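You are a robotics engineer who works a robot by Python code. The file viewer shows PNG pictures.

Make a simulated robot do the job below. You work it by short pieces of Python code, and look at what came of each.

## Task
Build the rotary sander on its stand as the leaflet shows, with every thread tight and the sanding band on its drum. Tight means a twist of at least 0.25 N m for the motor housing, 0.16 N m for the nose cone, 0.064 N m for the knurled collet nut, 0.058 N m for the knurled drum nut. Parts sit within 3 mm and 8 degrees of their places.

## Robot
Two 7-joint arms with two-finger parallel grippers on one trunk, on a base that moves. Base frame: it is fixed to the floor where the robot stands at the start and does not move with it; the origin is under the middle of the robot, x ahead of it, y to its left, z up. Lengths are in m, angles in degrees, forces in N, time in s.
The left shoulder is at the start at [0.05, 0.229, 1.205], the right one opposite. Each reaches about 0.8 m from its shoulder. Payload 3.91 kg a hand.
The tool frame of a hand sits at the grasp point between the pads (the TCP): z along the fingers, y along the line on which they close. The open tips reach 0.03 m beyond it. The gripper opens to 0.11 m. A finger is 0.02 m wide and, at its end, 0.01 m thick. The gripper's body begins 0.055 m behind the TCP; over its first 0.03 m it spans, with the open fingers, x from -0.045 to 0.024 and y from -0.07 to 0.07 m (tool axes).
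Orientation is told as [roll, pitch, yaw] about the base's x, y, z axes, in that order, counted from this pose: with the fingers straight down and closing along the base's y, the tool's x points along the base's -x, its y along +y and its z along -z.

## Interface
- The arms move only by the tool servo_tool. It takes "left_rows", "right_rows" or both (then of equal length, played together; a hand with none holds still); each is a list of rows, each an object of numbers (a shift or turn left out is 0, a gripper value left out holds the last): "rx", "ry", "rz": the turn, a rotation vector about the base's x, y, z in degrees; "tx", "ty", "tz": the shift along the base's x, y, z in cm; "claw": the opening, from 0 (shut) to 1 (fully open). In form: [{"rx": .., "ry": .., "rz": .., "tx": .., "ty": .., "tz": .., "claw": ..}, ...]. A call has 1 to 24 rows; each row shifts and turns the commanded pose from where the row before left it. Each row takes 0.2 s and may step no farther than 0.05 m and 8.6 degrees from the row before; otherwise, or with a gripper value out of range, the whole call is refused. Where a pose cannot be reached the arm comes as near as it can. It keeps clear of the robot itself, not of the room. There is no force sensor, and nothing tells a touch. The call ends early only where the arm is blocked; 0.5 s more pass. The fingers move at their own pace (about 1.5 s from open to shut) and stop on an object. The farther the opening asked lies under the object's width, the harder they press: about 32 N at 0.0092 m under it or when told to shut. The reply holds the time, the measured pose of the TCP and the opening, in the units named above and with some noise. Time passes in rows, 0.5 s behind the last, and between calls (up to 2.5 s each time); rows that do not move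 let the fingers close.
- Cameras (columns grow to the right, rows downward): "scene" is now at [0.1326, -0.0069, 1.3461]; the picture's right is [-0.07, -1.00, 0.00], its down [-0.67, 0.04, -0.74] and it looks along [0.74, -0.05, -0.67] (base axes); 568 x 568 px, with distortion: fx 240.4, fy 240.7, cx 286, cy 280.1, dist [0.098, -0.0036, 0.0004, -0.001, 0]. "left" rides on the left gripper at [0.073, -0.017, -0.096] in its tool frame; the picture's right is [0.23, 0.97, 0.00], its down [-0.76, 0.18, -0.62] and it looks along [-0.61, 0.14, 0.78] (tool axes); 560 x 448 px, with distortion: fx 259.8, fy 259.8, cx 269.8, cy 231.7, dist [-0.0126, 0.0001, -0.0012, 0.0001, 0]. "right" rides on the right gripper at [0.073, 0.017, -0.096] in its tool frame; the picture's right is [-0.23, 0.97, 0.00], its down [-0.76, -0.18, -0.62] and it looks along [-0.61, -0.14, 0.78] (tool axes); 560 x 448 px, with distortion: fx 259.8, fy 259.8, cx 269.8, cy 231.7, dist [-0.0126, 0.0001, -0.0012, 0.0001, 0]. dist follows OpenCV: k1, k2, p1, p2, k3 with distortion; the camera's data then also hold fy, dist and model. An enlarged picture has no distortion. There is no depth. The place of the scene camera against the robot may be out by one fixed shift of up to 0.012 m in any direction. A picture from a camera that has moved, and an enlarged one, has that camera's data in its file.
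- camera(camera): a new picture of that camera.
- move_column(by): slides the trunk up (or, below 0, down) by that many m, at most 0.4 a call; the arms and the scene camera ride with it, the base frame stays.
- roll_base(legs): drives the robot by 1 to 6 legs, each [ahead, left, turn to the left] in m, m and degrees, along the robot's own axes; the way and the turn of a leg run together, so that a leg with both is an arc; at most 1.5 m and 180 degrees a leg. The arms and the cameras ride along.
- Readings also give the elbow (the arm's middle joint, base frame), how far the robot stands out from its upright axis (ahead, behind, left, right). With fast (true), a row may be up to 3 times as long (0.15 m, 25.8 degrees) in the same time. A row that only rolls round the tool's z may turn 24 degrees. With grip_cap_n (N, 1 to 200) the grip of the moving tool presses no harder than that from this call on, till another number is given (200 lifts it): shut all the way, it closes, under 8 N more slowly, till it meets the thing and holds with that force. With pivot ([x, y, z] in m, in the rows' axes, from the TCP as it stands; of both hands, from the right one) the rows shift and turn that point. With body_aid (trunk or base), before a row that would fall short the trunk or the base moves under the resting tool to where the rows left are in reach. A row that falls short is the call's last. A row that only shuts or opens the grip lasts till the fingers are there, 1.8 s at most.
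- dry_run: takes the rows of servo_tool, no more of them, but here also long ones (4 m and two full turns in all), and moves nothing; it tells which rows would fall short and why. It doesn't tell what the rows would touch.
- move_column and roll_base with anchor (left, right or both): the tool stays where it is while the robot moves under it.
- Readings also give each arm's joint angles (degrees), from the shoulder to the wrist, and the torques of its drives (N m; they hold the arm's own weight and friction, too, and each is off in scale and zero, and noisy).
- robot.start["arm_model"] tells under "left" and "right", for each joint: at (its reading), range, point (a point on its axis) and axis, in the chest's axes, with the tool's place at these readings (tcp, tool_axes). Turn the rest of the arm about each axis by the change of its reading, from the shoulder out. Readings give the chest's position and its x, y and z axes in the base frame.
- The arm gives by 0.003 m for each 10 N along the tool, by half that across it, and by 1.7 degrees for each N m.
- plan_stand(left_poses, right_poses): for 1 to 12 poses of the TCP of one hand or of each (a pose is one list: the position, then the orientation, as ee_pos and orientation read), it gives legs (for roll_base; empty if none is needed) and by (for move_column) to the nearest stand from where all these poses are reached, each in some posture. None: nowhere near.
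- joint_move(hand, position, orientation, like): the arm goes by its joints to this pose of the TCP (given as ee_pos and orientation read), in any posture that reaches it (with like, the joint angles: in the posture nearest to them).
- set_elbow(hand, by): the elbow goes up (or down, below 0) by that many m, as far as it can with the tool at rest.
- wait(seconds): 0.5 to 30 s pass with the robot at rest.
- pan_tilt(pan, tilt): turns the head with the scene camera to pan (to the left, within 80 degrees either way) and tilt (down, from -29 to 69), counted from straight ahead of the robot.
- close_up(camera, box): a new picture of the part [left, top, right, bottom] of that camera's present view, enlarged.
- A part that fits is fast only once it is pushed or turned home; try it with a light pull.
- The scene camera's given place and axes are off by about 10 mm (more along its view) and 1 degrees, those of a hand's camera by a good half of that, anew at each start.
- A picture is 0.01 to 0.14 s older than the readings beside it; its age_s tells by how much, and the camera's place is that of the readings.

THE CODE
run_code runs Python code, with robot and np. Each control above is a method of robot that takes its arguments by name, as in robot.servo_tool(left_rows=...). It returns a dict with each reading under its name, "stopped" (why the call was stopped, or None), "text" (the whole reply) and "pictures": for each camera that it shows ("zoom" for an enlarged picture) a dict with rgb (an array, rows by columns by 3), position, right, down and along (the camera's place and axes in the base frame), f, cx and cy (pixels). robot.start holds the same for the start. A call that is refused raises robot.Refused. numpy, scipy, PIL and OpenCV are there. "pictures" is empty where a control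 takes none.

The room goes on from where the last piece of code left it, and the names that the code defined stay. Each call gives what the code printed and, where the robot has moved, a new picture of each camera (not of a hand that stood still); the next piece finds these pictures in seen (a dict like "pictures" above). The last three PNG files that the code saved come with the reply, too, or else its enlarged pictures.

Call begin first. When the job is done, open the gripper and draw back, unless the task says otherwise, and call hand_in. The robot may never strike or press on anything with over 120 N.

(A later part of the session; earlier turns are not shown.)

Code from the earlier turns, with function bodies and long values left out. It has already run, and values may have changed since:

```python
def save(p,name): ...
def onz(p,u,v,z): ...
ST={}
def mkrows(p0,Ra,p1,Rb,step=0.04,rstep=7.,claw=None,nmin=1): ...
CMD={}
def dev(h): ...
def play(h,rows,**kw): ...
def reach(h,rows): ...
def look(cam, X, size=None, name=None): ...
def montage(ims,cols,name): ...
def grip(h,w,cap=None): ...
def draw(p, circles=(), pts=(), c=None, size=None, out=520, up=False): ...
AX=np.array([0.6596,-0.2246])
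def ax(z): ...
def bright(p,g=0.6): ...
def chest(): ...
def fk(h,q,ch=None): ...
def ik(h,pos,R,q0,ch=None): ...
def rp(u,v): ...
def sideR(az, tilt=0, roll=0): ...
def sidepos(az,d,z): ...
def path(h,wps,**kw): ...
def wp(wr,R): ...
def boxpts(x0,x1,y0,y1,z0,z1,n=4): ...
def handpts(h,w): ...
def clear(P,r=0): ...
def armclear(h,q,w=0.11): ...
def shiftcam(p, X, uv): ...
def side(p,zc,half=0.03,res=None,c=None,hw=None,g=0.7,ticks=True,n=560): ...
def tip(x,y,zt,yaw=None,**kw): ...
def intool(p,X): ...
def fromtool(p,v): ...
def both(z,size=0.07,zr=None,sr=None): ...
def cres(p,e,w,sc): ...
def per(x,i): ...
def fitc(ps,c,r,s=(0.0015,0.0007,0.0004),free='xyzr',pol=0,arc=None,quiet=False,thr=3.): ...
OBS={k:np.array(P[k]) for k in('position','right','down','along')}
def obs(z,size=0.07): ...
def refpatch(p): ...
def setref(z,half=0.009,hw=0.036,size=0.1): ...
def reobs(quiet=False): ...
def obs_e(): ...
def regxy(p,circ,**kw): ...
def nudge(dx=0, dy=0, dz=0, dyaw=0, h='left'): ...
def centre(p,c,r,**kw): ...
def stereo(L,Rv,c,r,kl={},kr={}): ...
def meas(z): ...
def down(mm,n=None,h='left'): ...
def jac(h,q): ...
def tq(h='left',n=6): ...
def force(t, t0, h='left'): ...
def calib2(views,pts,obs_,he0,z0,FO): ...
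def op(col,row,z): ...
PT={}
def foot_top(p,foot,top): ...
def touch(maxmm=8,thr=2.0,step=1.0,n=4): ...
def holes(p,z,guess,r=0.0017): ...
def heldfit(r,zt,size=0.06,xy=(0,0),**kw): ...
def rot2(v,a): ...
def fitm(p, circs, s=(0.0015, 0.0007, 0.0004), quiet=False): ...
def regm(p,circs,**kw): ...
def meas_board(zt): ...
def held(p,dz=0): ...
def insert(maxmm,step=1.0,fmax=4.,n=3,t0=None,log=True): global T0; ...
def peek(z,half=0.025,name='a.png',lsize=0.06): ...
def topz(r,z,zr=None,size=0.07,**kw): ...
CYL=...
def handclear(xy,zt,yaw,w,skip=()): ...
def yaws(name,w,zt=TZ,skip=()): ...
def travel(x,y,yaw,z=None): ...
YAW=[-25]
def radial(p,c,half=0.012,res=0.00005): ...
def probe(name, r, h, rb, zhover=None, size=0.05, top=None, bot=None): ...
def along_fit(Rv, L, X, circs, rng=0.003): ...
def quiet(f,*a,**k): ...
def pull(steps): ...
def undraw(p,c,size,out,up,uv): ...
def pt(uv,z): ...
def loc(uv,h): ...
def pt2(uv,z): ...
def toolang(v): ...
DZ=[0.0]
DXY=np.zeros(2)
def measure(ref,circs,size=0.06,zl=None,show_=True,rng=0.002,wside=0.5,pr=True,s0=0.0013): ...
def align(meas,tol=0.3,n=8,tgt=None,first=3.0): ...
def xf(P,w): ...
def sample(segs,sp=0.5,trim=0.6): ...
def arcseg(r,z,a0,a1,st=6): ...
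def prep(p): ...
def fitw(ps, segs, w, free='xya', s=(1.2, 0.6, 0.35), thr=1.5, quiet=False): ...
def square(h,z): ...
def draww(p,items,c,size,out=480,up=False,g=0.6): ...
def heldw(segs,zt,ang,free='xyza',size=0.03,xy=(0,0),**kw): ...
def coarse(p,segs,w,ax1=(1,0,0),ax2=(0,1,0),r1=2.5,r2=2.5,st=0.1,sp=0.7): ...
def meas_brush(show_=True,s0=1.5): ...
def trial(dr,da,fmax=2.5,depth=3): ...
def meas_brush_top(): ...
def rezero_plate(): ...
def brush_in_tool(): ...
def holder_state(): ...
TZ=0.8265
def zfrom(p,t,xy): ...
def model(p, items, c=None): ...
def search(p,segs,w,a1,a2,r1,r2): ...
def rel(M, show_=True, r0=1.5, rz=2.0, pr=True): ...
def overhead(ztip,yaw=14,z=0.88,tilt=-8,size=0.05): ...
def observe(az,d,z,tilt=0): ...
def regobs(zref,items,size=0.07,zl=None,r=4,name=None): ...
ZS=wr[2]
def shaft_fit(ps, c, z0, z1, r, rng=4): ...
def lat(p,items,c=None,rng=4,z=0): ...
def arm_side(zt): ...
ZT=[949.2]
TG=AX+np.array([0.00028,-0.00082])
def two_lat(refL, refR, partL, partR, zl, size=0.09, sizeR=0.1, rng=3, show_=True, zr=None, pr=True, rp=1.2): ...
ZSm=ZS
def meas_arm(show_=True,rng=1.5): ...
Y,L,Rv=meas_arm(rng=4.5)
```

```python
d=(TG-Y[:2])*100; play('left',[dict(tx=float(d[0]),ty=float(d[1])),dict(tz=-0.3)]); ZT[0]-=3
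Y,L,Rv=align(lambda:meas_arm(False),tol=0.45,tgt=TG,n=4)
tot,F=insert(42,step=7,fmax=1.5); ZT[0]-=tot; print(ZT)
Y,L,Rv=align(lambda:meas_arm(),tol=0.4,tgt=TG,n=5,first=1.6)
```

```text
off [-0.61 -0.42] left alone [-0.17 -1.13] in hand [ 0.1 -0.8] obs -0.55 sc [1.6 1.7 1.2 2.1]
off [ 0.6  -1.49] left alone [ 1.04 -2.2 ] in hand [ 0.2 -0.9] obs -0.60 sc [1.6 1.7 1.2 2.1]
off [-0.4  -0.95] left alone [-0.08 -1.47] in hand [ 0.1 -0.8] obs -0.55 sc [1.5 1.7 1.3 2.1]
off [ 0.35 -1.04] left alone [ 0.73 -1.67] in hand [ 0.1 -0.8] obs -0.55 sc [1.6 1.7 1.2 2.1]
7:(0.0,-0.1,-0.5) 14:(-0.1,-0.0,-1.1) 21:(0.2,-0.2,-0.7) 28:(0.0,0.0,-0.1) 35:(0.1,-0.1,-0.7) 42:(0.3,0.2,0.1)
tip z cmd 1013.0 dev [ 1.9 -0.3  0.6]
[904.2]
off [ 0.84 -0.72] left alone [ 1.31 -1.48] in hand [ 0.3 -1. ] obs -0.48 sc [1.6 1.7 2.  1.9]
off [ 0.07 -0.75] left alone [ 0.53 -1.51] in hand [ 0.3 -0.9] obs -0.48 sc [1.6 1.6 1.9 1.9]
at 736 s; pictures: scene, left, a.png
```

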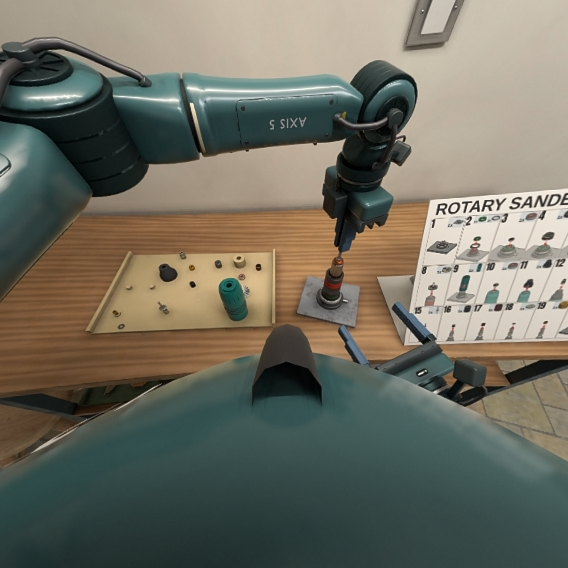

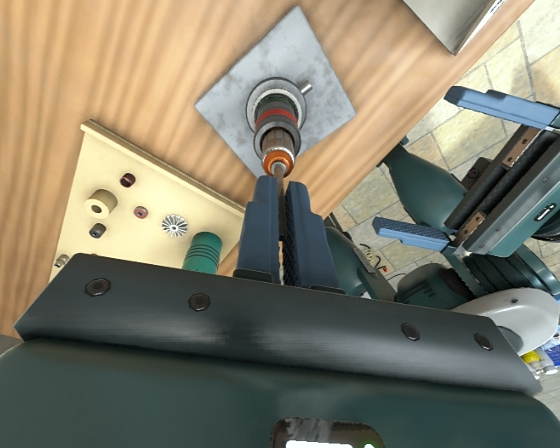

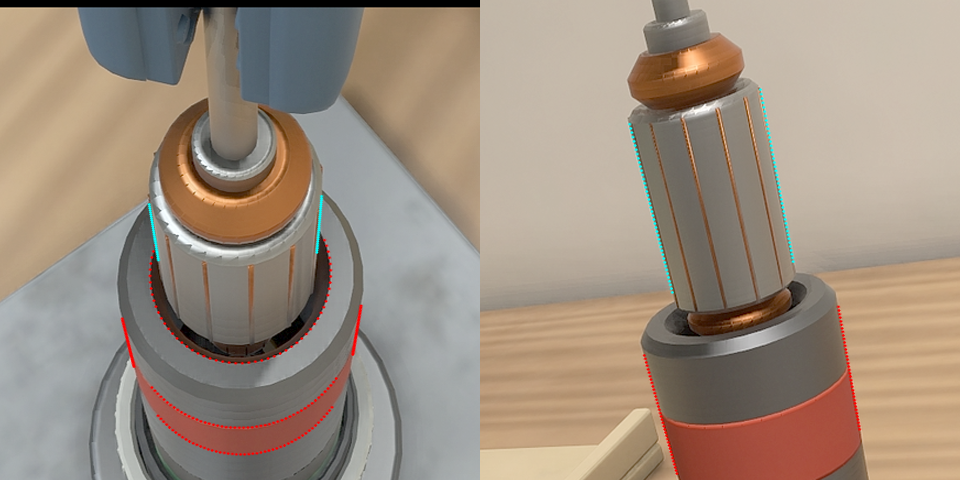

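```python
tot,F=insert(30,step=2,fmax=1.5); ZT[0]-=tot; print(ZT)
if F[2]<1.5:
    Y,L,Rv=align(lambda:meas_arm(),tol=0.45,tgt=TG,n=3,first=1.3)
    tot,F=insert(12,step=1,fmax=5); ZT[0]-=tot; print(ZT)
Rv=obs(0.945,0.08); save(side(Rv,0.945,0.025,res=0.00012,hw=0.025),'b.png')
```

```text
2:(-0.1,-0.0,0.5) 4:(-0.1,-0.1,0.0) 6:(0.0,0.2,-0.0) 8:(-0.1,0.1,0.5) 10:(0.0,0.0,0.1) 12:(-0.0,-0.0,0.0) 14:(-0.0,0.0,0.0) 16:(-0.0,0.2,0.4) 18:(-0.1,0.3,0.4) 20:(-0.1,0.3,0.2) 22:(-0.2,0.1,0.2) 24:(0.0,0.3,0.4) 26:(0.0,0.2,0.2) 28:(-0.0,0.1,0.0) 30:(0.0,-0.0,0.3)
tip z cmd 983.0 dev [ 2.3 -2.3  0.9]
[874.2]
off [ 0.35 -0.7 ] left alone [-0.08 -0.01] in hand [-0.6  0.5] obs -0.42 sc [1.5 0.9 2.  1.6]
1:(0.1,0.1,-0.3) 2:(0.0,0.1,-0.2) 3:(-0.0,0.2,0.3) 4:(-0.1,0.1,0.0) 5:(0.1,-0.1,-0.4) 6:(0.0,0.0,0.6) 7:(0.1,0.2,0.0) 8:(-0.0,0.1,0.2) 9:(-0.1,0.3,3.7) 10:(0.2,-0.0,3.8) 11:(0.1,0.3,5.8)
tip z cmd 972.0 dev [ 1.9 -2.4  2.8]
[863.2]
at 777 s; pictures: scene, left, a.png, b.png
```

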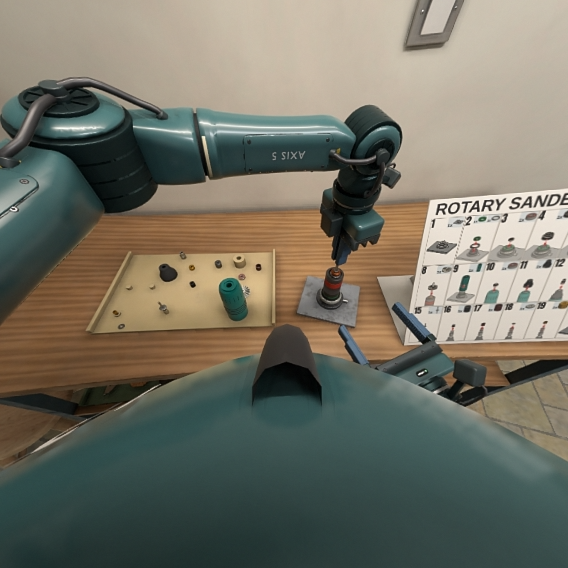

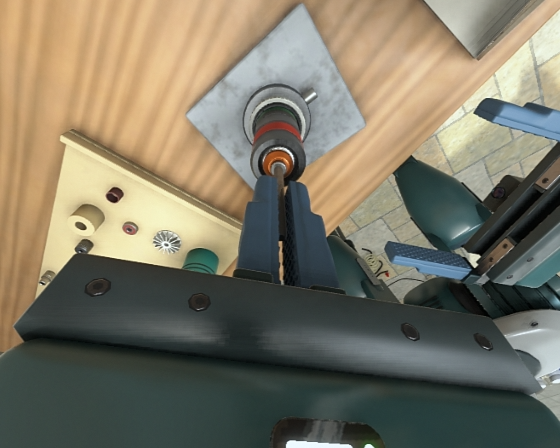

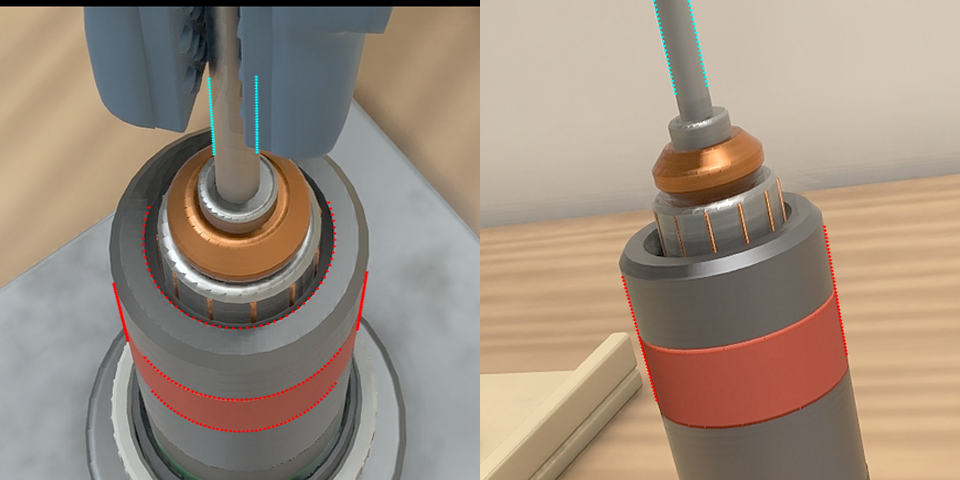

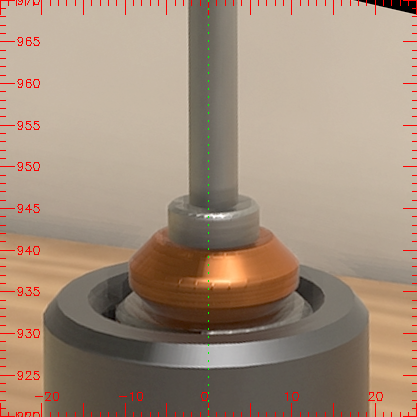

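```python
pull([2]); grip('left',0.02); down(-60,4); TOP=1.016
Rv=obs(0.96,0.13); save(side(Rv,0.965,0.05,res=0.00016,hw=0.025),'a.png'); print([round(lat(Rv,[('s',a,b,r)])[0],2) for a,b,r in((905,931,19.5),(948,965,2.85),(985,1005,2.85))])
yaws('fan',0.046); yaws('bearA',0.028)
```

```text
+2:(0.3,-0.0,4.2) [ 1.8 -2.4  0.8]
[np.float64(-0.4), np.float64(0.35), np.float64(0.23)]
fan -30:-26housing -15:-26housing 0:-22housing 15:-8housing 30:-12housing 45:-23housing 60:-26housing 75:-26housing 90:-26housing 105:-26housing 120:-26housing 135:-26housing 150:-22housing 165:-21housing 180:-23housing 195:-26housing 210:-26housing 225:-26housing 240:-26housing 255:-26housing 270:-26housing
bearA -30:-26housing -15:-26housing 0:-24housing 15:4housing 30:13band 45:6armbase 60:-1armbase 75:-3armbase 90:-1armbase 105:-3armbase 120:-2armbase 135:5armbase 150:12armbase 165:16band 180:12band 195:12band 210:12housing 225:4housing 240:-1armbase 255:-3armbase 270:-1armbase
at 781 s; pictures: scene, left, a.png
```

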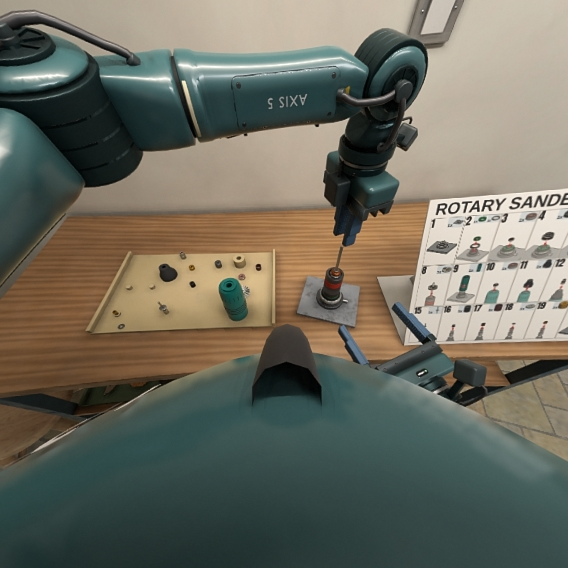

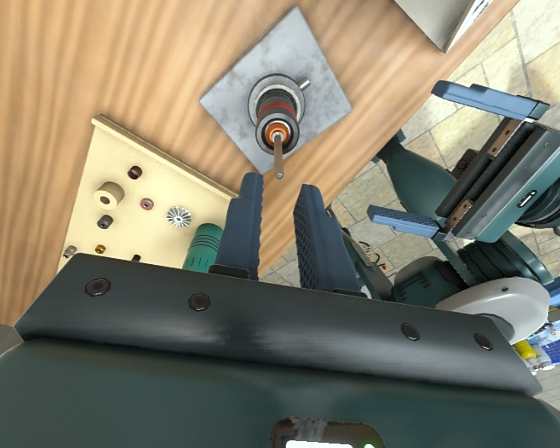

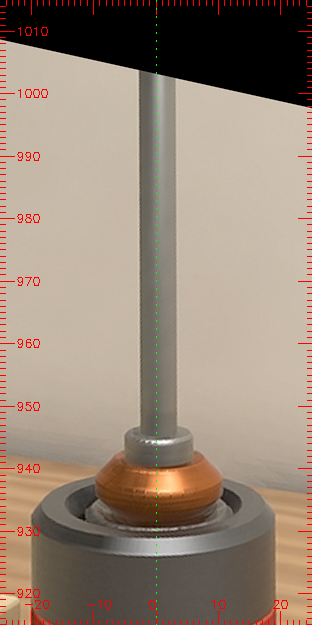

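```python
SAFE=1.035; YAW[0]=106
grip('left',0.07); travel(*PT['housing'][:2],0); tip(*PT['housing'][:2],0.96); print(dev('left')[:3])
V=look('left',PT['housing']-[0,0,0.05],size=0.16); V2=look('left',PT['housing'],size=0.07)
Rv=look('right',np.r_[PT['housing'][:2],0.885],size=0.19); Rv.update({k:v.copy() for k,v in OBS.items()})
montage([draw(V,[np.r_[PT['housing'],0.016],np.r_[PT['housing'][:2],TZ,0.024]],c=PT['housing']-[0,0,0.05],size=0.11,out=600,up=True),side(Rv,0.885,0.07,res=0.000233,hw=0.035,c=PT['housing'])],2,'a.png')
```

```text
[ 2.0809 -1.7739  0.5   ]
at 787 s; pictures: scene, left, a.png
```

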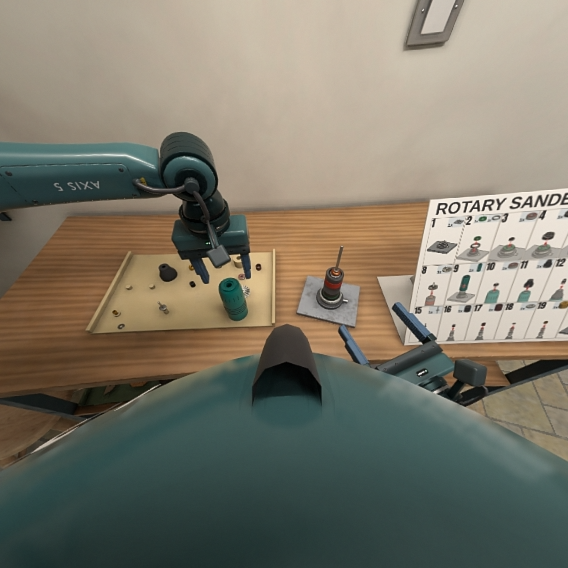

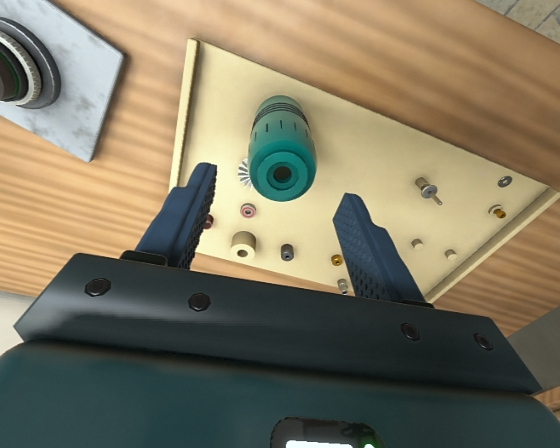

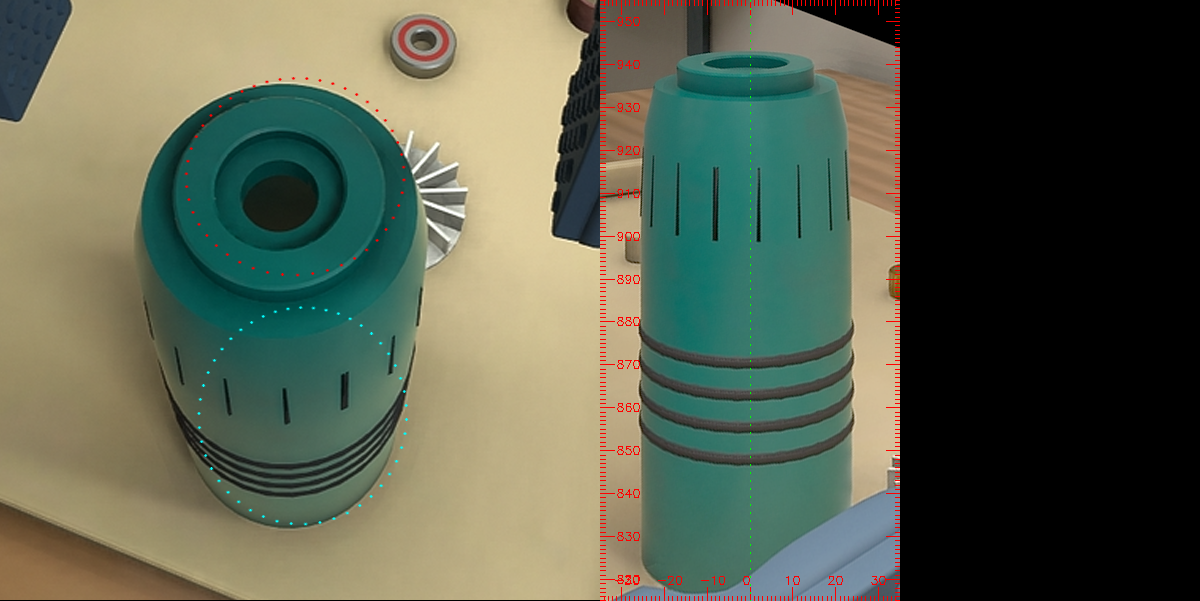

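```python
w,sc=search(V,model(V,[('a',0,24.5,-70,70)],PT['housing']),np.r_[PT['housing'][:2]*1000,826.5,0],(1,0,0),(0,1,0),4,4); print(w,sc)
b=fitc(V,w[:3]/1000,0.0245,free='xyr',s=(0.0008,0.0005),arc=(-75,75))
t=fitc(V2,np.r_[b[:2],0.9415],0.0097,free='xyr',s=(0.001,0.0006,0.0004),pol=1,thr=1); t=zfrom(V2,t,b[:2])
save(draw(V2,[t],c=t[:3],size=0.05,out=400,up=True),'a.png')
grip('left',0.062); tip(b[0],b[1],0.905); print(grip('left',0.03,cap=20)); T0=tq(); pull([3,7])
V3,f,HELD=heldfit(t[3],0.03-(t[2]-0.905),size=0.06,s=(0.001,0.0006,0.0004),pol=1,thr=1)
tip(0.69,0.10,0.915,fine=False,step=0.02); insert(14,step=1,fmax=2.0); grip('left',0.064); down(-50,3)
PT['housing']=np.array([0.69,0.10,0.9415]); yaws('fan',0.046)
```

```text
[657.5941   5.9739 826.5      0.    ] 1.5591781
circle [657.74   6.03 826.5   24.6 ] n 36 inl 35 mad 0.021
circle [656.17   5.38 941.5    9.71] n 90 inl 63 mad 0.047
top [657.79   5.89 938.14] r 9.94 miss [ 0.04 -0.13]
0.0459
+3:(0.0,-0.0,-1.0) +7:(-0.0,-0.0,-1.0) [ 1.5 -3.8  0.9]
circle [658.47   6.09 948.01   9.94] n 90 inl 73 mad 0.04
in tool [-0.73  0.06 -3.01] w 0.0459
1:(-0.1,0.0,0.4) 2:(-0.0,0.0,0.4) 3:(-0.3,-0.0,0.3) 4:(-0.0,-0.1,0.6) 5:(-0.5,0.2,1.2) 6:(-0.1,-0.0,0.1) 7:(-0.2,0.1,1.0) 8:(0.1,0.1,0.2) 9:(-0.1,-0.2,-0.2) 10:(-0.1,-0.2,1.1) 11:(-0.3,-0.1,3.1)
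tip z cmd 904.0 dev [ 1.8 -1.   2.8]
fan -30:27bearA -15:22housing 0:24housing 15:26housing 30:20housing 45:9housing 60:12housing 75:10bearA 90:11bearA 105:10bearA 120:11bearA 135:18bearA 150:8housing 165:15housing 180:24housing 195:26housing 210:22housing 225:21bearA 240:4housing 255:-21housing 270:-22housing
at 817 s; pictures: scene, left, a.png
```

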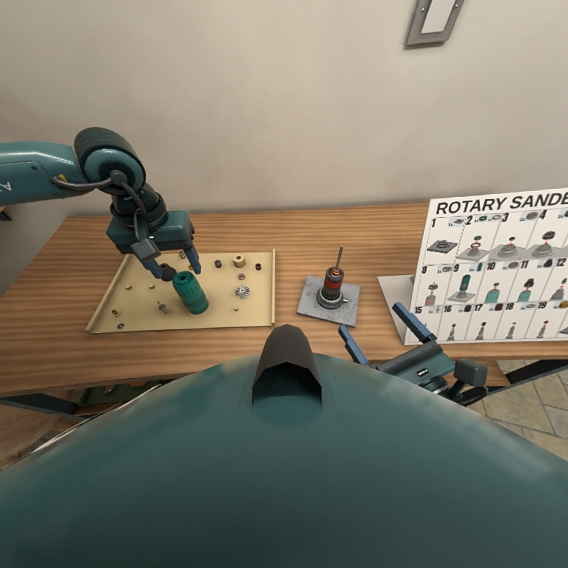

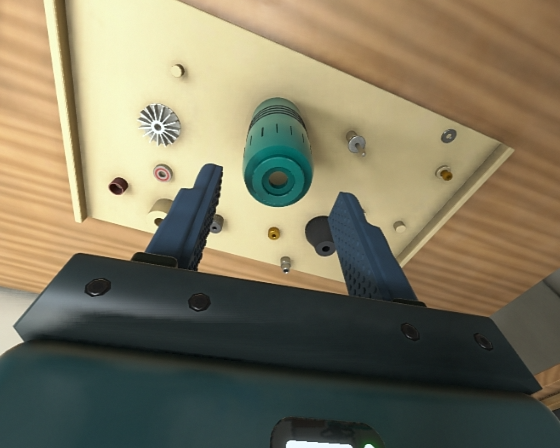

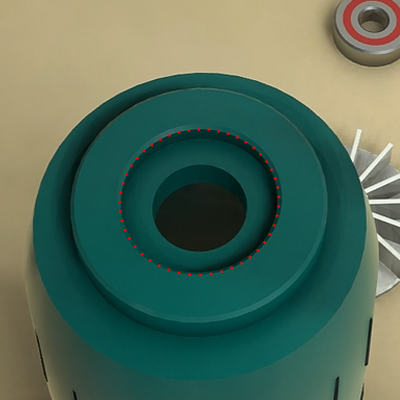

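```python
CYL['peg3']=[(0.006,0.837)]; PT['peg3']=np.array([0.664,0.015,0.837])
grip('left',0.048); travel(*PT['fan'][:2],14,z=0.965); tip(*PT['fan'][:2],0.85,14)
V=look('left',PT['fan'],size=0.06); save(draw(V,[np.r_[PT['fan'][:2],TZ,0.018]],c=PT['fan'],size=0.05,out=560,up=True),'a.png')
Rv=look('right',PT['fan'],size=0.06); Rv.update({k:v.copy() for k,v in OBS.items()}); save(side(Rv,0.83,0.02,res=0.0001,hw=0.025,c=PT['fan']),'b.png')
```

```text
at 821 s; pictures: scene, left, a.png, b.png
```

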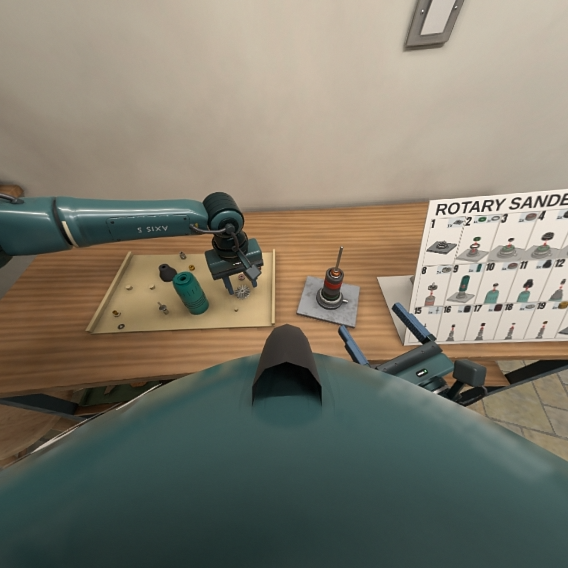

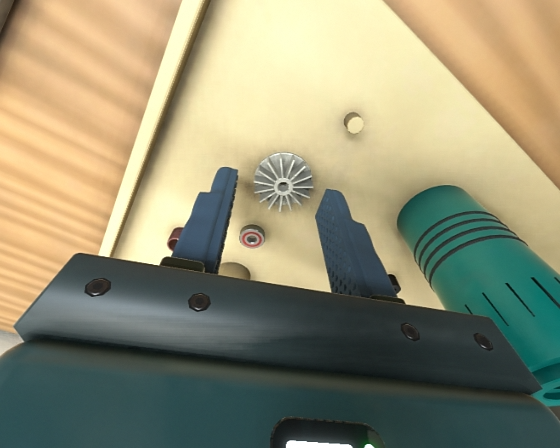

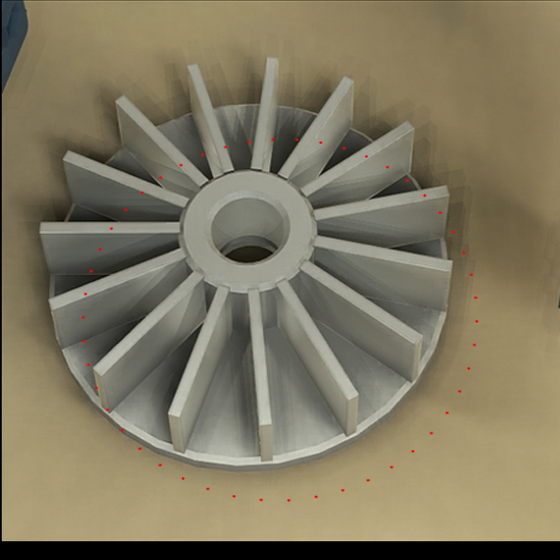

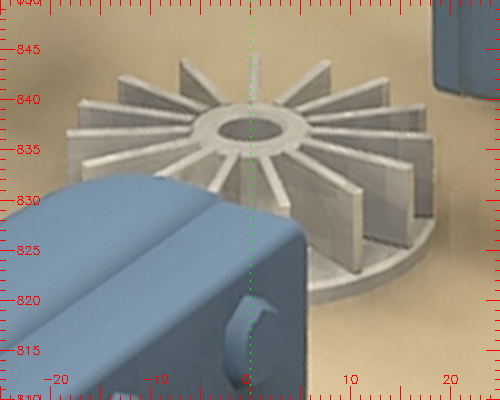

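```python
f=fitc(V,onz(V,*undraw(V,PT['fan'],0.05,560,True,(248,229)),0.8365),0.0037,free='xyr',s=(0.0006,0.0004),arc=(90,270)); PT['fan']=f[:3]
V,a,b,zc=probe('fan',0.0037,0.010,0.018,size=0.055,top=dict(s=(0.0012,0.0006,0.0003),arc=(80,280)),bot=dict(arc=(-60,60)))
t=zfrom(V,a,b[:2]); save(draw(V,[a,b],c=a[:3]-[0,0,0.005],size=0.048,out=440,up=True),'a.png')
q0=np.array(ST['right_joint angles'])
for az,d,z,tl in((200,0.14,0.985,0),(208,0.15,0.985,0),(212,0.15,1.02,0),(218,0.15,1.05,0),(210,0.12,1.05,0),(205,0.15,1.0,-12),(210,0.15,1.04,-12)):
    q,e=ik('right',sidepos(az,d,z),sideR(az,tl),q0); print(az,d,z,tl,q.round(0),round(e,1),armclear('right',q)[0].round(3),reach('right',mkrows(*CMD['right'],sidepos(az,d,z),sideR(az,tl)))[1][:90])
```

```text
circle [712.81  -7.71 836.5    3.54] n 45 inl 33 mad 0.049
touch after 4.0 F [0.  0.2 2.7] tip z cmd 825.5
circle [710.53  -9.32 835.5    5.57] n 28 inl 15 mad 0.072
fit: no edges
tray z 0.8266320441675904
top [708.63 -10.38 839.03] r 5.40 miss [ 0.06 -0.1 ]
200 0.14 0.985 0 [-39.  51. -17. 140. -88. -19. -68.] 0.0 [0.045 0.118 0.093] every row is in reach
208 0.15 0.985 0 [ -39.   68.  -16.  137. -106.  -26.  -37.] 0.0 [0.031 0.118 0.102] every row is in reach
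212 0.15 1.02 0 [-36.  89. -19. 140. -98. -39. -33.] 0.0 [0.038 0.15  0.102] every row is in reach
218 0.15 1.05 0 [ -21.  102.  -30.  139. -103.  -43.  -17.] 0.0 [0.039 0.176 0.105] every row is in reach
210 0.12 1.05 0 [-31.  73. -11. 142. -85. -19. -47.] 7.2 [0.042 0.169 0.077] right hand would fall short: row 4 (row 4: joint 4 at its end (1 is at the shoulder); shor
205 0.15 1.0 -12 [ -33.   63.  -25.  134. -118.  -37.  -32.] 0.0 [0.046 0.111 0.101] every row is in reach
210 0.15 1.04 -12 [ -38.   75.  -15.  138. -114.  -38.  -26.] 0.0 [0.054 0.146 0.103] every row is in reach
at 830 s; pictures: scene, left, a.png
```

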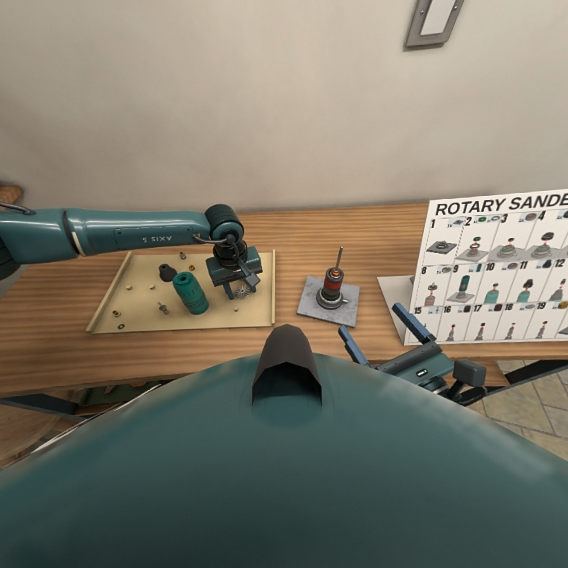

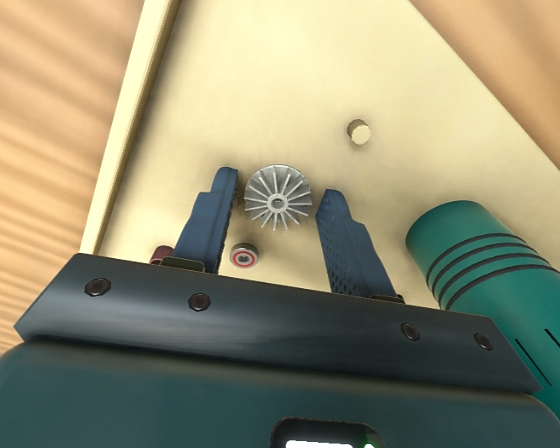

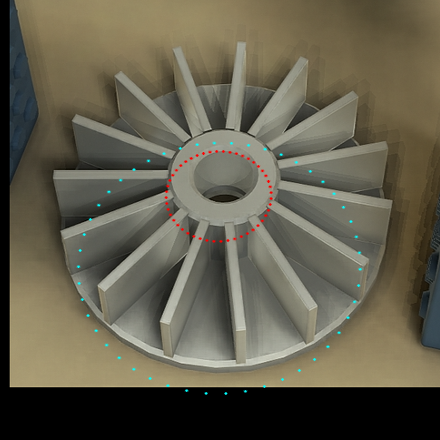

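```python
zt=fromtool(V,[0,0,0.03])[2]; c0=PT['fan'][:2]
w,sc=search(V,model(V,[('a',0,18,-65,65)],c0),np.r_[c0*1000,zt*1000,0],(1,0,0),(0,1,0),2.5,2.5); b=fitc(V,w[:3]/1000,0.018,free='xyr',s=(0.0005,0.0003),arc=(-70,70))
t0_=onz(V,*undraw(V,a[:3]-[0,0,0.005],0.048,440,True,(223,176)),zt+0.010)
t=fitc(V,t0_,0.0032,free='xyr',s=(0.0005,0.0003),thr=1); t=zfrom(V,t,b[:2]); print('h',t[2]-zt)
save(draw(V,[t,b],c=t[:3]-[0,0,0.005],size=0.045,out=600,up=True),'a.png')
```

```text
circle [714.01  -8.06 825.5   18.55] n 35 inl 35 mad 0.022
circle [712.85  -8.7  835.5    3.23] n 86 inl 77 mad 0.01
top [714.01  -8.06 833.43] r 3.29 miss [ 0. -0.]
h 0.007931180160546392
at 830 s; pictures: a.png
```

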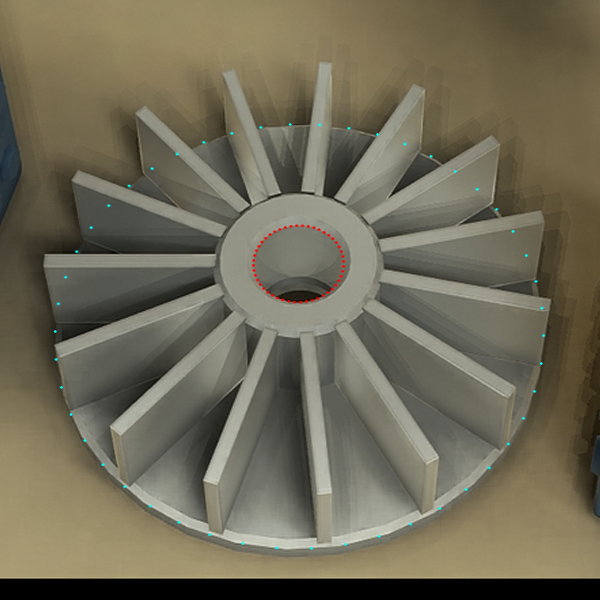

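```python
tip(b[0],b[1],zc+0.001); print(grip('left',0.02,cap=15)); down(-15,2)
V,f,HELD=heldfit(0.00329,0.0231,size=0.04,s=(0.0008,0.0005,0.0003),thr=1,free='xy')
save(draw(V,[f],c=f[:3],size=0.045,out=300,up=True),'b.png'); del CYL['fan']
observe(206,0.15,0.985)
SH=[('s',950,1010,2.85),('a',945.3,5.3,-180,180),('s',915,931,19.5),('a',ZS,14.2,-180,180)]
Rv=regobs(0,SH[2:],size=0.1,zl=950); print([round(lat(Rv,[('s',a,b,r)])[0],2) for a,b,r in((915,931,19.5),(948,965,2.85))])
travel(*AX,103,z=1.06); tip(*AX,1.055,103)
Rv=obs(1.02,0.11); L=look('left',ax(0.98),size=0.09)
montage([draw(bright(L),c=ax(0.98),size=0.07,out=500,up=True),side(Rv,1.02,0.04,res=0.00016,hw=0.025)],2,'a.png')
```

```text
0.0352
circle [713.63  -8.12 849.53   3.29] n 89 inl 86 mad 0.012
in tool [ 0.44  0.1  23.1 ] w 0.0352
right [0.5259, -0.2914, 0.9846] [-15.2, 89.7, -169.4] w 0.1101 q [-42.2, 64.0, -13.0, 138.3, -102.5, -23.2, -43.5] t 834.3
clear [0.035 0.12  0.103]
observer shift [-0.32  0.54 -0.67] sc 1.45
[np.float64(0.0), np.float64(0.8)]
at 841 s; pictures: scene, right, left, b.png, a.png
```

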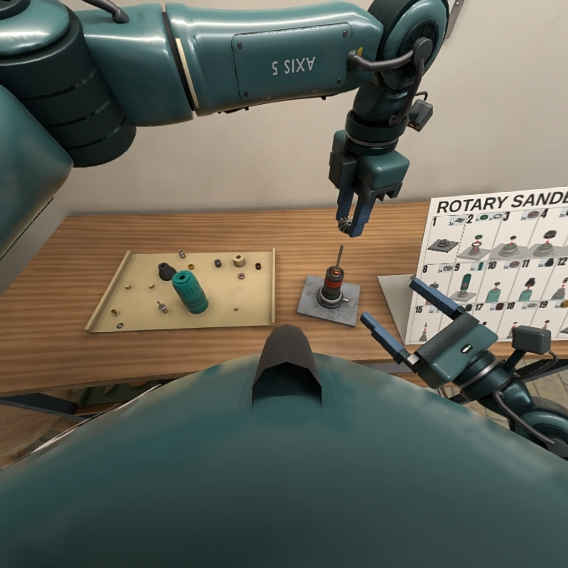

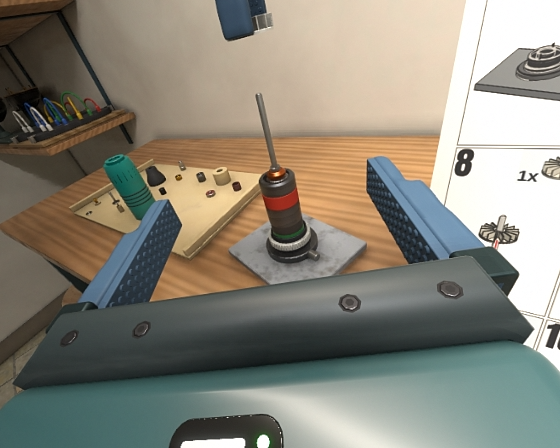

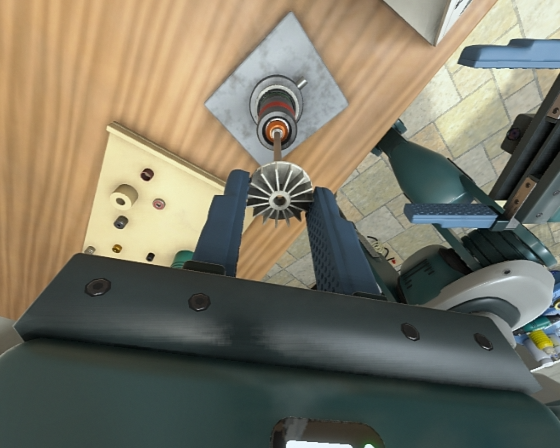

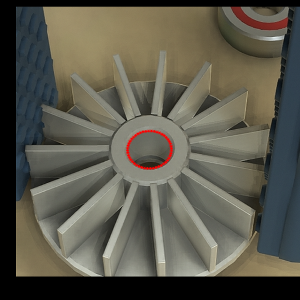

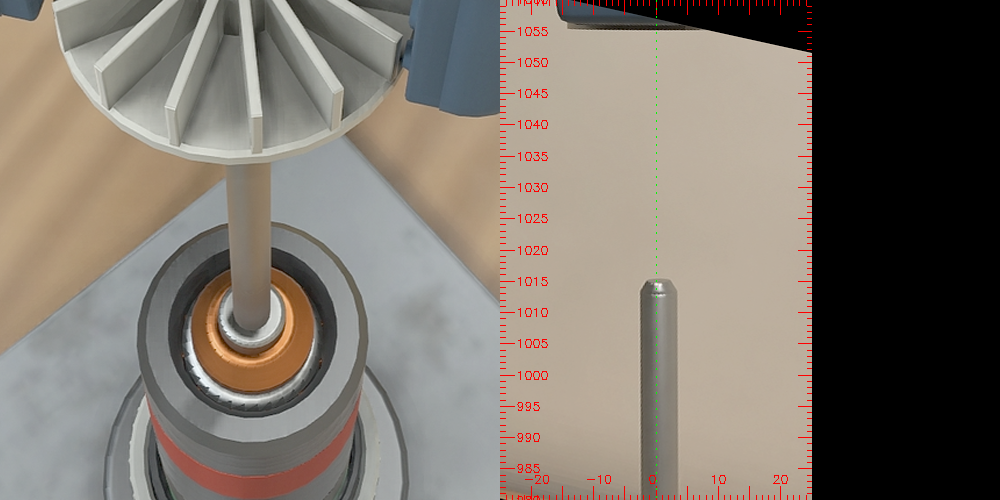

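```python
rezero_plate(); tip(*AX,1.0195); DXY[:]=0; DZ[0]=0.001
def meas_fan(show_=True,rng=1.5):
    zb=(CMD['left'][0][2]-HELD[2])*1000-7.9+DZ[0]*1000
    return two_lat([('s',950,980,2.85),('a',945.3,5.2,-120,120),('s',941,945,5.4),('a',ZS,14.2,-30,30)],[('s',995,1012,2.85)],[('a',zb+7.9,3.29,-180,180)],[('s',zb+0.2,zb+8,18.45)],990,size=0.1,sizeR=0.07,zr=1015,show_=show_,rng=rng,rp=0.5)
Y,L,Rv=meas_fan(rng=2.5); save(side(Rv,1.02,0.012,res=0.0001,hw=0.025),'b.png')
```

```text
plate (array([-2.25,  1.85]), 49) dev [ 1.5 -3.7  0.5]
off [-2.    0.58] left alone [-2.52  1.53] in hand [ 0.1 -0. ] obs 0.55 sc [1.6 1.9 1.6 1.3]
at 842 s; pictures: scene, left, a.png, b.png
```

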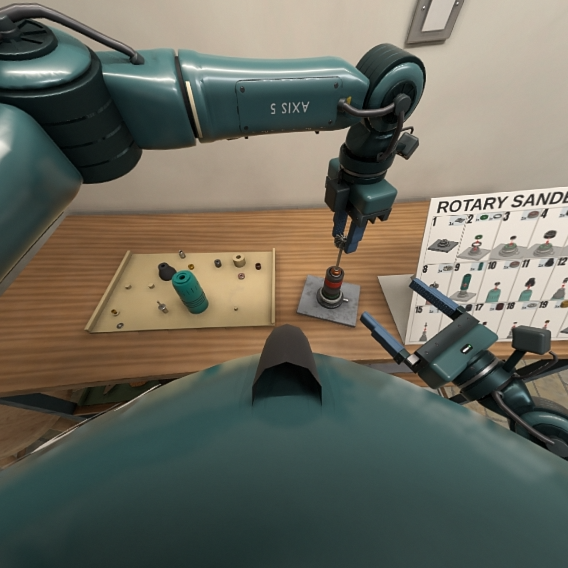

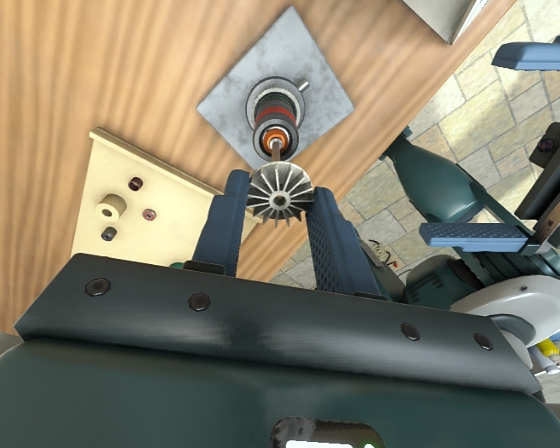

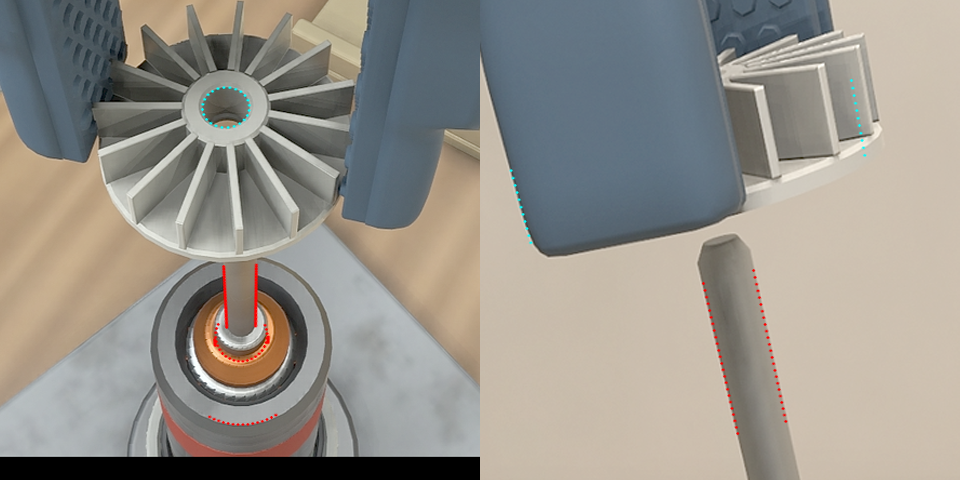

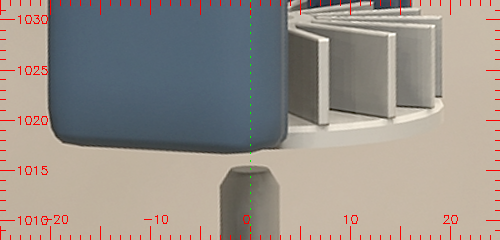

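```python
def two_lat(refL,refR,partL,partR,zl,size=0.09,sizeR=0.1,rng=3,show_=True,zr=None,pr=True,rp=1.2,rzR=0.0,rs=1.8):
    # offset of the part from the reference, by two cameras at right angles; all z absolute, in mm
    L=look('left',ax(zl/1000),size=size); Rv=obs((zr or zl)/1000,sizeR); L['position']=L['position']+np.r_[DXY,DZ[0]]; W0=np.r_[AX*1000,0,0]
    sL=model(L,refL); wl,s1=search(L,sL,W0,(1,0,0),(0,1,0),rng,rng); sh=(wl[:2]-W0[:2])/1000; L['position']=L['position']-np.r_[sh,0]; DXY[:]=DXY-sh
    X=held(L)[:2]; pL=model(L,partL,X); wp_,s2=search(L,pL,np.r_[X*1000,0,0],(1,0,0),(0,1,0),rp,rp)
    d=X-L['position'][:2]; d/=np.linalg.norm(d); eL=np.array([d[1],-d[0]]); dl=wp_[:2]-W0[:2]
    a,s3,e=lat(Rv,refR,rng=1.5); Rv['position']=Rv['position']-e*a/1000
    pR=model(Rv,partR); wq,s4=search(Rv,pR,wp_,e,(0,0,1),rs,rzR); b=e[:2]@(wq[:2]-W0[:2])
    d=np.linalg.solve(np.array([eL,e[:2]]),np.array([eL@dl,b])); L['sres']=0
    if pr: print('off',d.round(2),'left alone',dl.round(2),'in hand',(wp_[:2]-X*1000).round(1),'obs %.2f dz %.1f'%(a,wq[2]),'sc',np.round([s1,s2,s3,s4],1))
    if show_: montage([draww(L,[(sL,W0),(pL,wp_)],ax(zl/1000),size*0.8,480,True),draww(Rv,[(model(Rv,refR),W0),(pR,wq)],ax((zr or zl)/1000),sizeR*0.75,480)],2,'a.png')
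    return np.r_[AX+d/1000,wq[2]/1000],L,Rv
def meas_fan(show_=True,rng=1.5):
    zb=(CMD['left'][0][2]-HELD[2])*1000-7.9+DZ[0]*1000
    return two_lat([('s',950,980,2.85),('a',945.3,5.2,-100,100),('a',ZS,14.2,-100,100),('a',ZS-14.9,19.55,-40,40)],[('s',995,1012,2.85)],[('a',zb+7.9,3.29,-180,180)],[('a',zb,18.5,15,90),('s',zb,zb+2,18.55,1)],990,size=0.1,sizeR=0.07,zr=1015,show_=show_,rng=rng,rp=0.5,rzR=1.5,rs=2.5)
DXY[:]=0; Y,L,Rv=meas_fan(rng=4)
```

```text
off [-1.14 -1.14] left alone [-0.87 -1.65] in hand [ 0.1 -0. ] obs 0.55 dz 0.9 sc [1.3 1.9 1.6 0.6]
at 842 s; pictures: a.png
```

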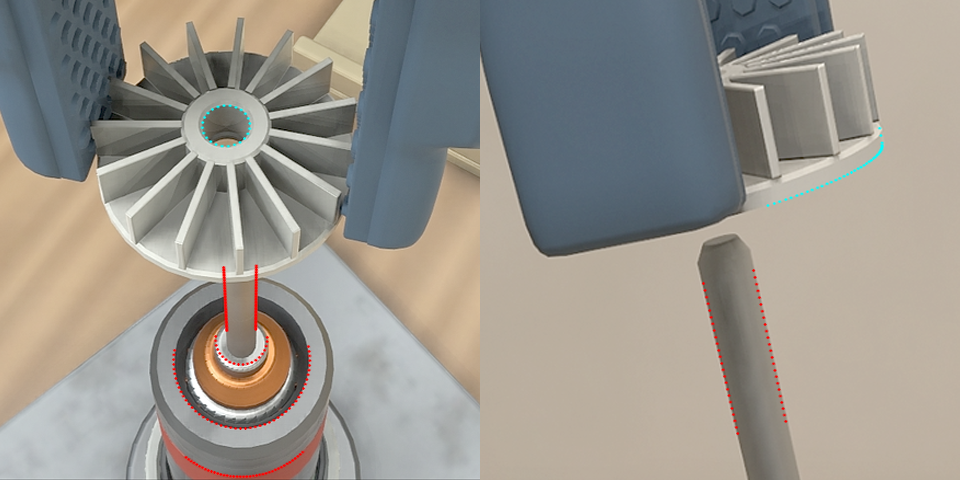

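```python
Y,L,Rv=align(lambda:meas_fan(False),tol=0.5,n=4)
tot,F=insert(14,step=2,fmax=1.5)
if F[2]<1.5:
    tot2,F=insert(54,step=6,fmax=2,t0=T0); tot+=tot2
    if F[2]<2: tot2,F=insert(12,step=1,fmax=6); tot+=tot2
print(tot); L,Rv=peek(0.95)
```

```text
off [-1.   -1.38] left alone [-0.87 -1.62] in hand [ 0.1 -0. ] obs 0.55 dz 1.0 sc [1.3 1.9 1.6 0.6]
off [-0.22 -0.16] left alone [-0.05 -0.46] in hand [ 0.1 -0. ] obs 0.50 dz 1.3 sc [1.4 2.  1.6 0.6]
2:(0.0,0.1,0.3) 4:(-0.0,-0.0,-0.1) 6:(-0.0,0.2,-0.1) 8:(0.0,0.1,0.1) 10:(-0.1,0.0,0.6) 12:(-0.0,0.1,0.2) 14:(0.1,-0.1,-0.1)
tip z cmd 1005.5 dev [-0.7 -0.9  0. ]
6:(0.3,0.3,-0.1) 12:(0.0,0.6,0.1) 18:(0.1,0.5,0.4) 24:(0.1,0.1,-0.2) 30:(0.1,0.2,-0.3) 36:(0.0,0.1,0.1) 42:(0.2,0.1,0.2) 48:(0.2,0.2,0.1) 54:(0.3,0.1,-0.3)
tip z cmd 951.5 dev [ 0.1 -0.8  2.2]
1:(0.0,0.1,-0.1) 2:(0.1,-0.1,-0.4) 3:(-0.0,-0.1,-0.3) 4:(0.2,-0.1,-0.5) 5:(-0.1,0.0,-0.2) 6:(0.1,0.0,-0.1) 7:(0.1,-0.0,2.0) 8:(-0.0,0.3,4.5) 9:(-0.1,0.3,6.4)
tip z cmd 942.5 dev [-0.8 -1.1  4.2]
77
at 883 s; pictures: scene, left, a.png
```

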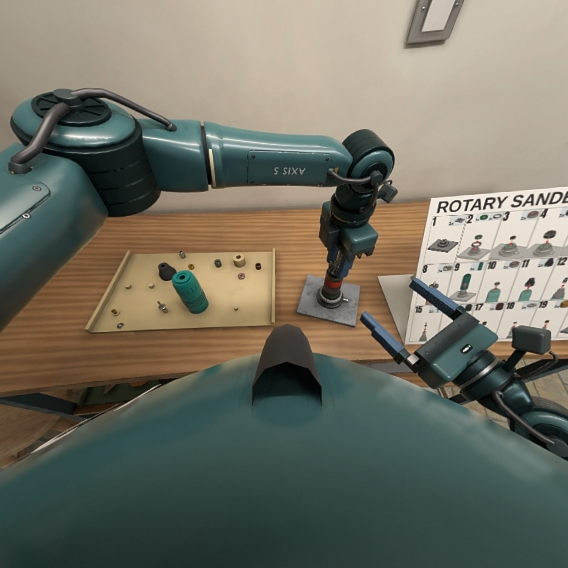

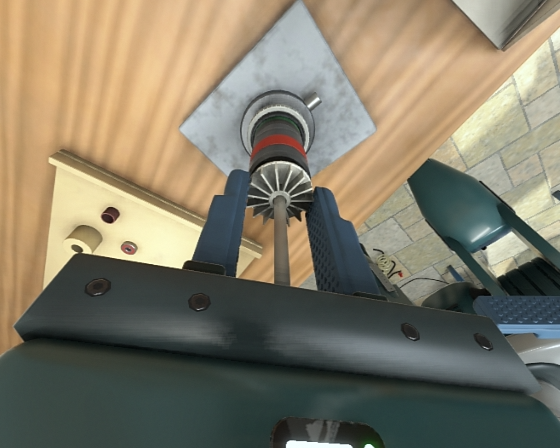

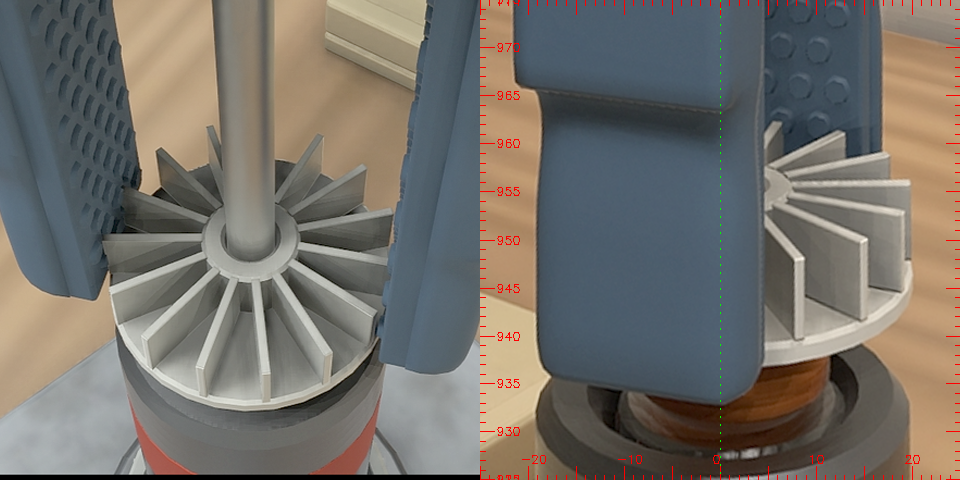

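```python
down(2); print(force(tq(),T0).round(1)); pull([4,1,1]); insert(5,fmax=3,t0=T0); down(-1); grip('left',0.048); down(-90,6)
Rv=obs(0.96,0.12); save(side(Rv,0.965,0.045,res=0.00016,hw=0.025),'a.png'); print([round(lat(Rv,[('s',a,b,r)])[0],2) for a,b,r in((915,931,19.5),(960,975,2.85),(995,1010,2.85))])
grip('left',0.064); travel(*PT['housing'][:2],0); tip(*PT['housing'][:2],0.96); print(dev('left')[:3])
V=look('left',PT['housing']-[0,0,0.05],size=0.16); V2=look('left',PT['housing'],size=0.07)
w,sc=search(V,model(V,[('a',0,24.6,-70,70)],PT['housing']),np.r_[PT['housing'][:2]*1000,826.5,0],(1,0,0),(0,1,0),4,4)
b=fitc(V,w[:3]/1000,0.0245,free='xyr',s=(0.0008,0.0005),arc=(-75,75))
t=fitc(V2,np.r_[b[:2],0.938],0.00994,free='xyr',s=(0.001,0.0006,0.0004),pol=1,thr=1); t=zfrom(V2,t,b[:2])
```

```text
[-0.1  0.7 10.1]
+4:(0.2,-0.3,2.3) +1:(0.0,0.0,0.4) +1:(-0.0,-0.1,0.1) [ 0.2 -0.4  1.3]
1:(0.1,-0.0,-0.1) 2:(0.1,-0.3,2.1) 3:(0.1,-0.2,4.4)
tip z cmd 943.5 dev [-0.  -0.5  2.7]
[np.float64(0.13), np.float64(0.62), np.float64(0.5)]
[-1.1  0.3 -0.3]
circle [694.34  99.29 826.5   24.63] n 37 inl 35 mad 0.022
circle [694.81  99.32 938.    10.01] n 90 inl 68 mad 0.051
top [694.36  99.21 938.87] r 9.95 miss [ 0.02 -0.08]
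at 902 s; pictures: scene, right, left, a.png
```

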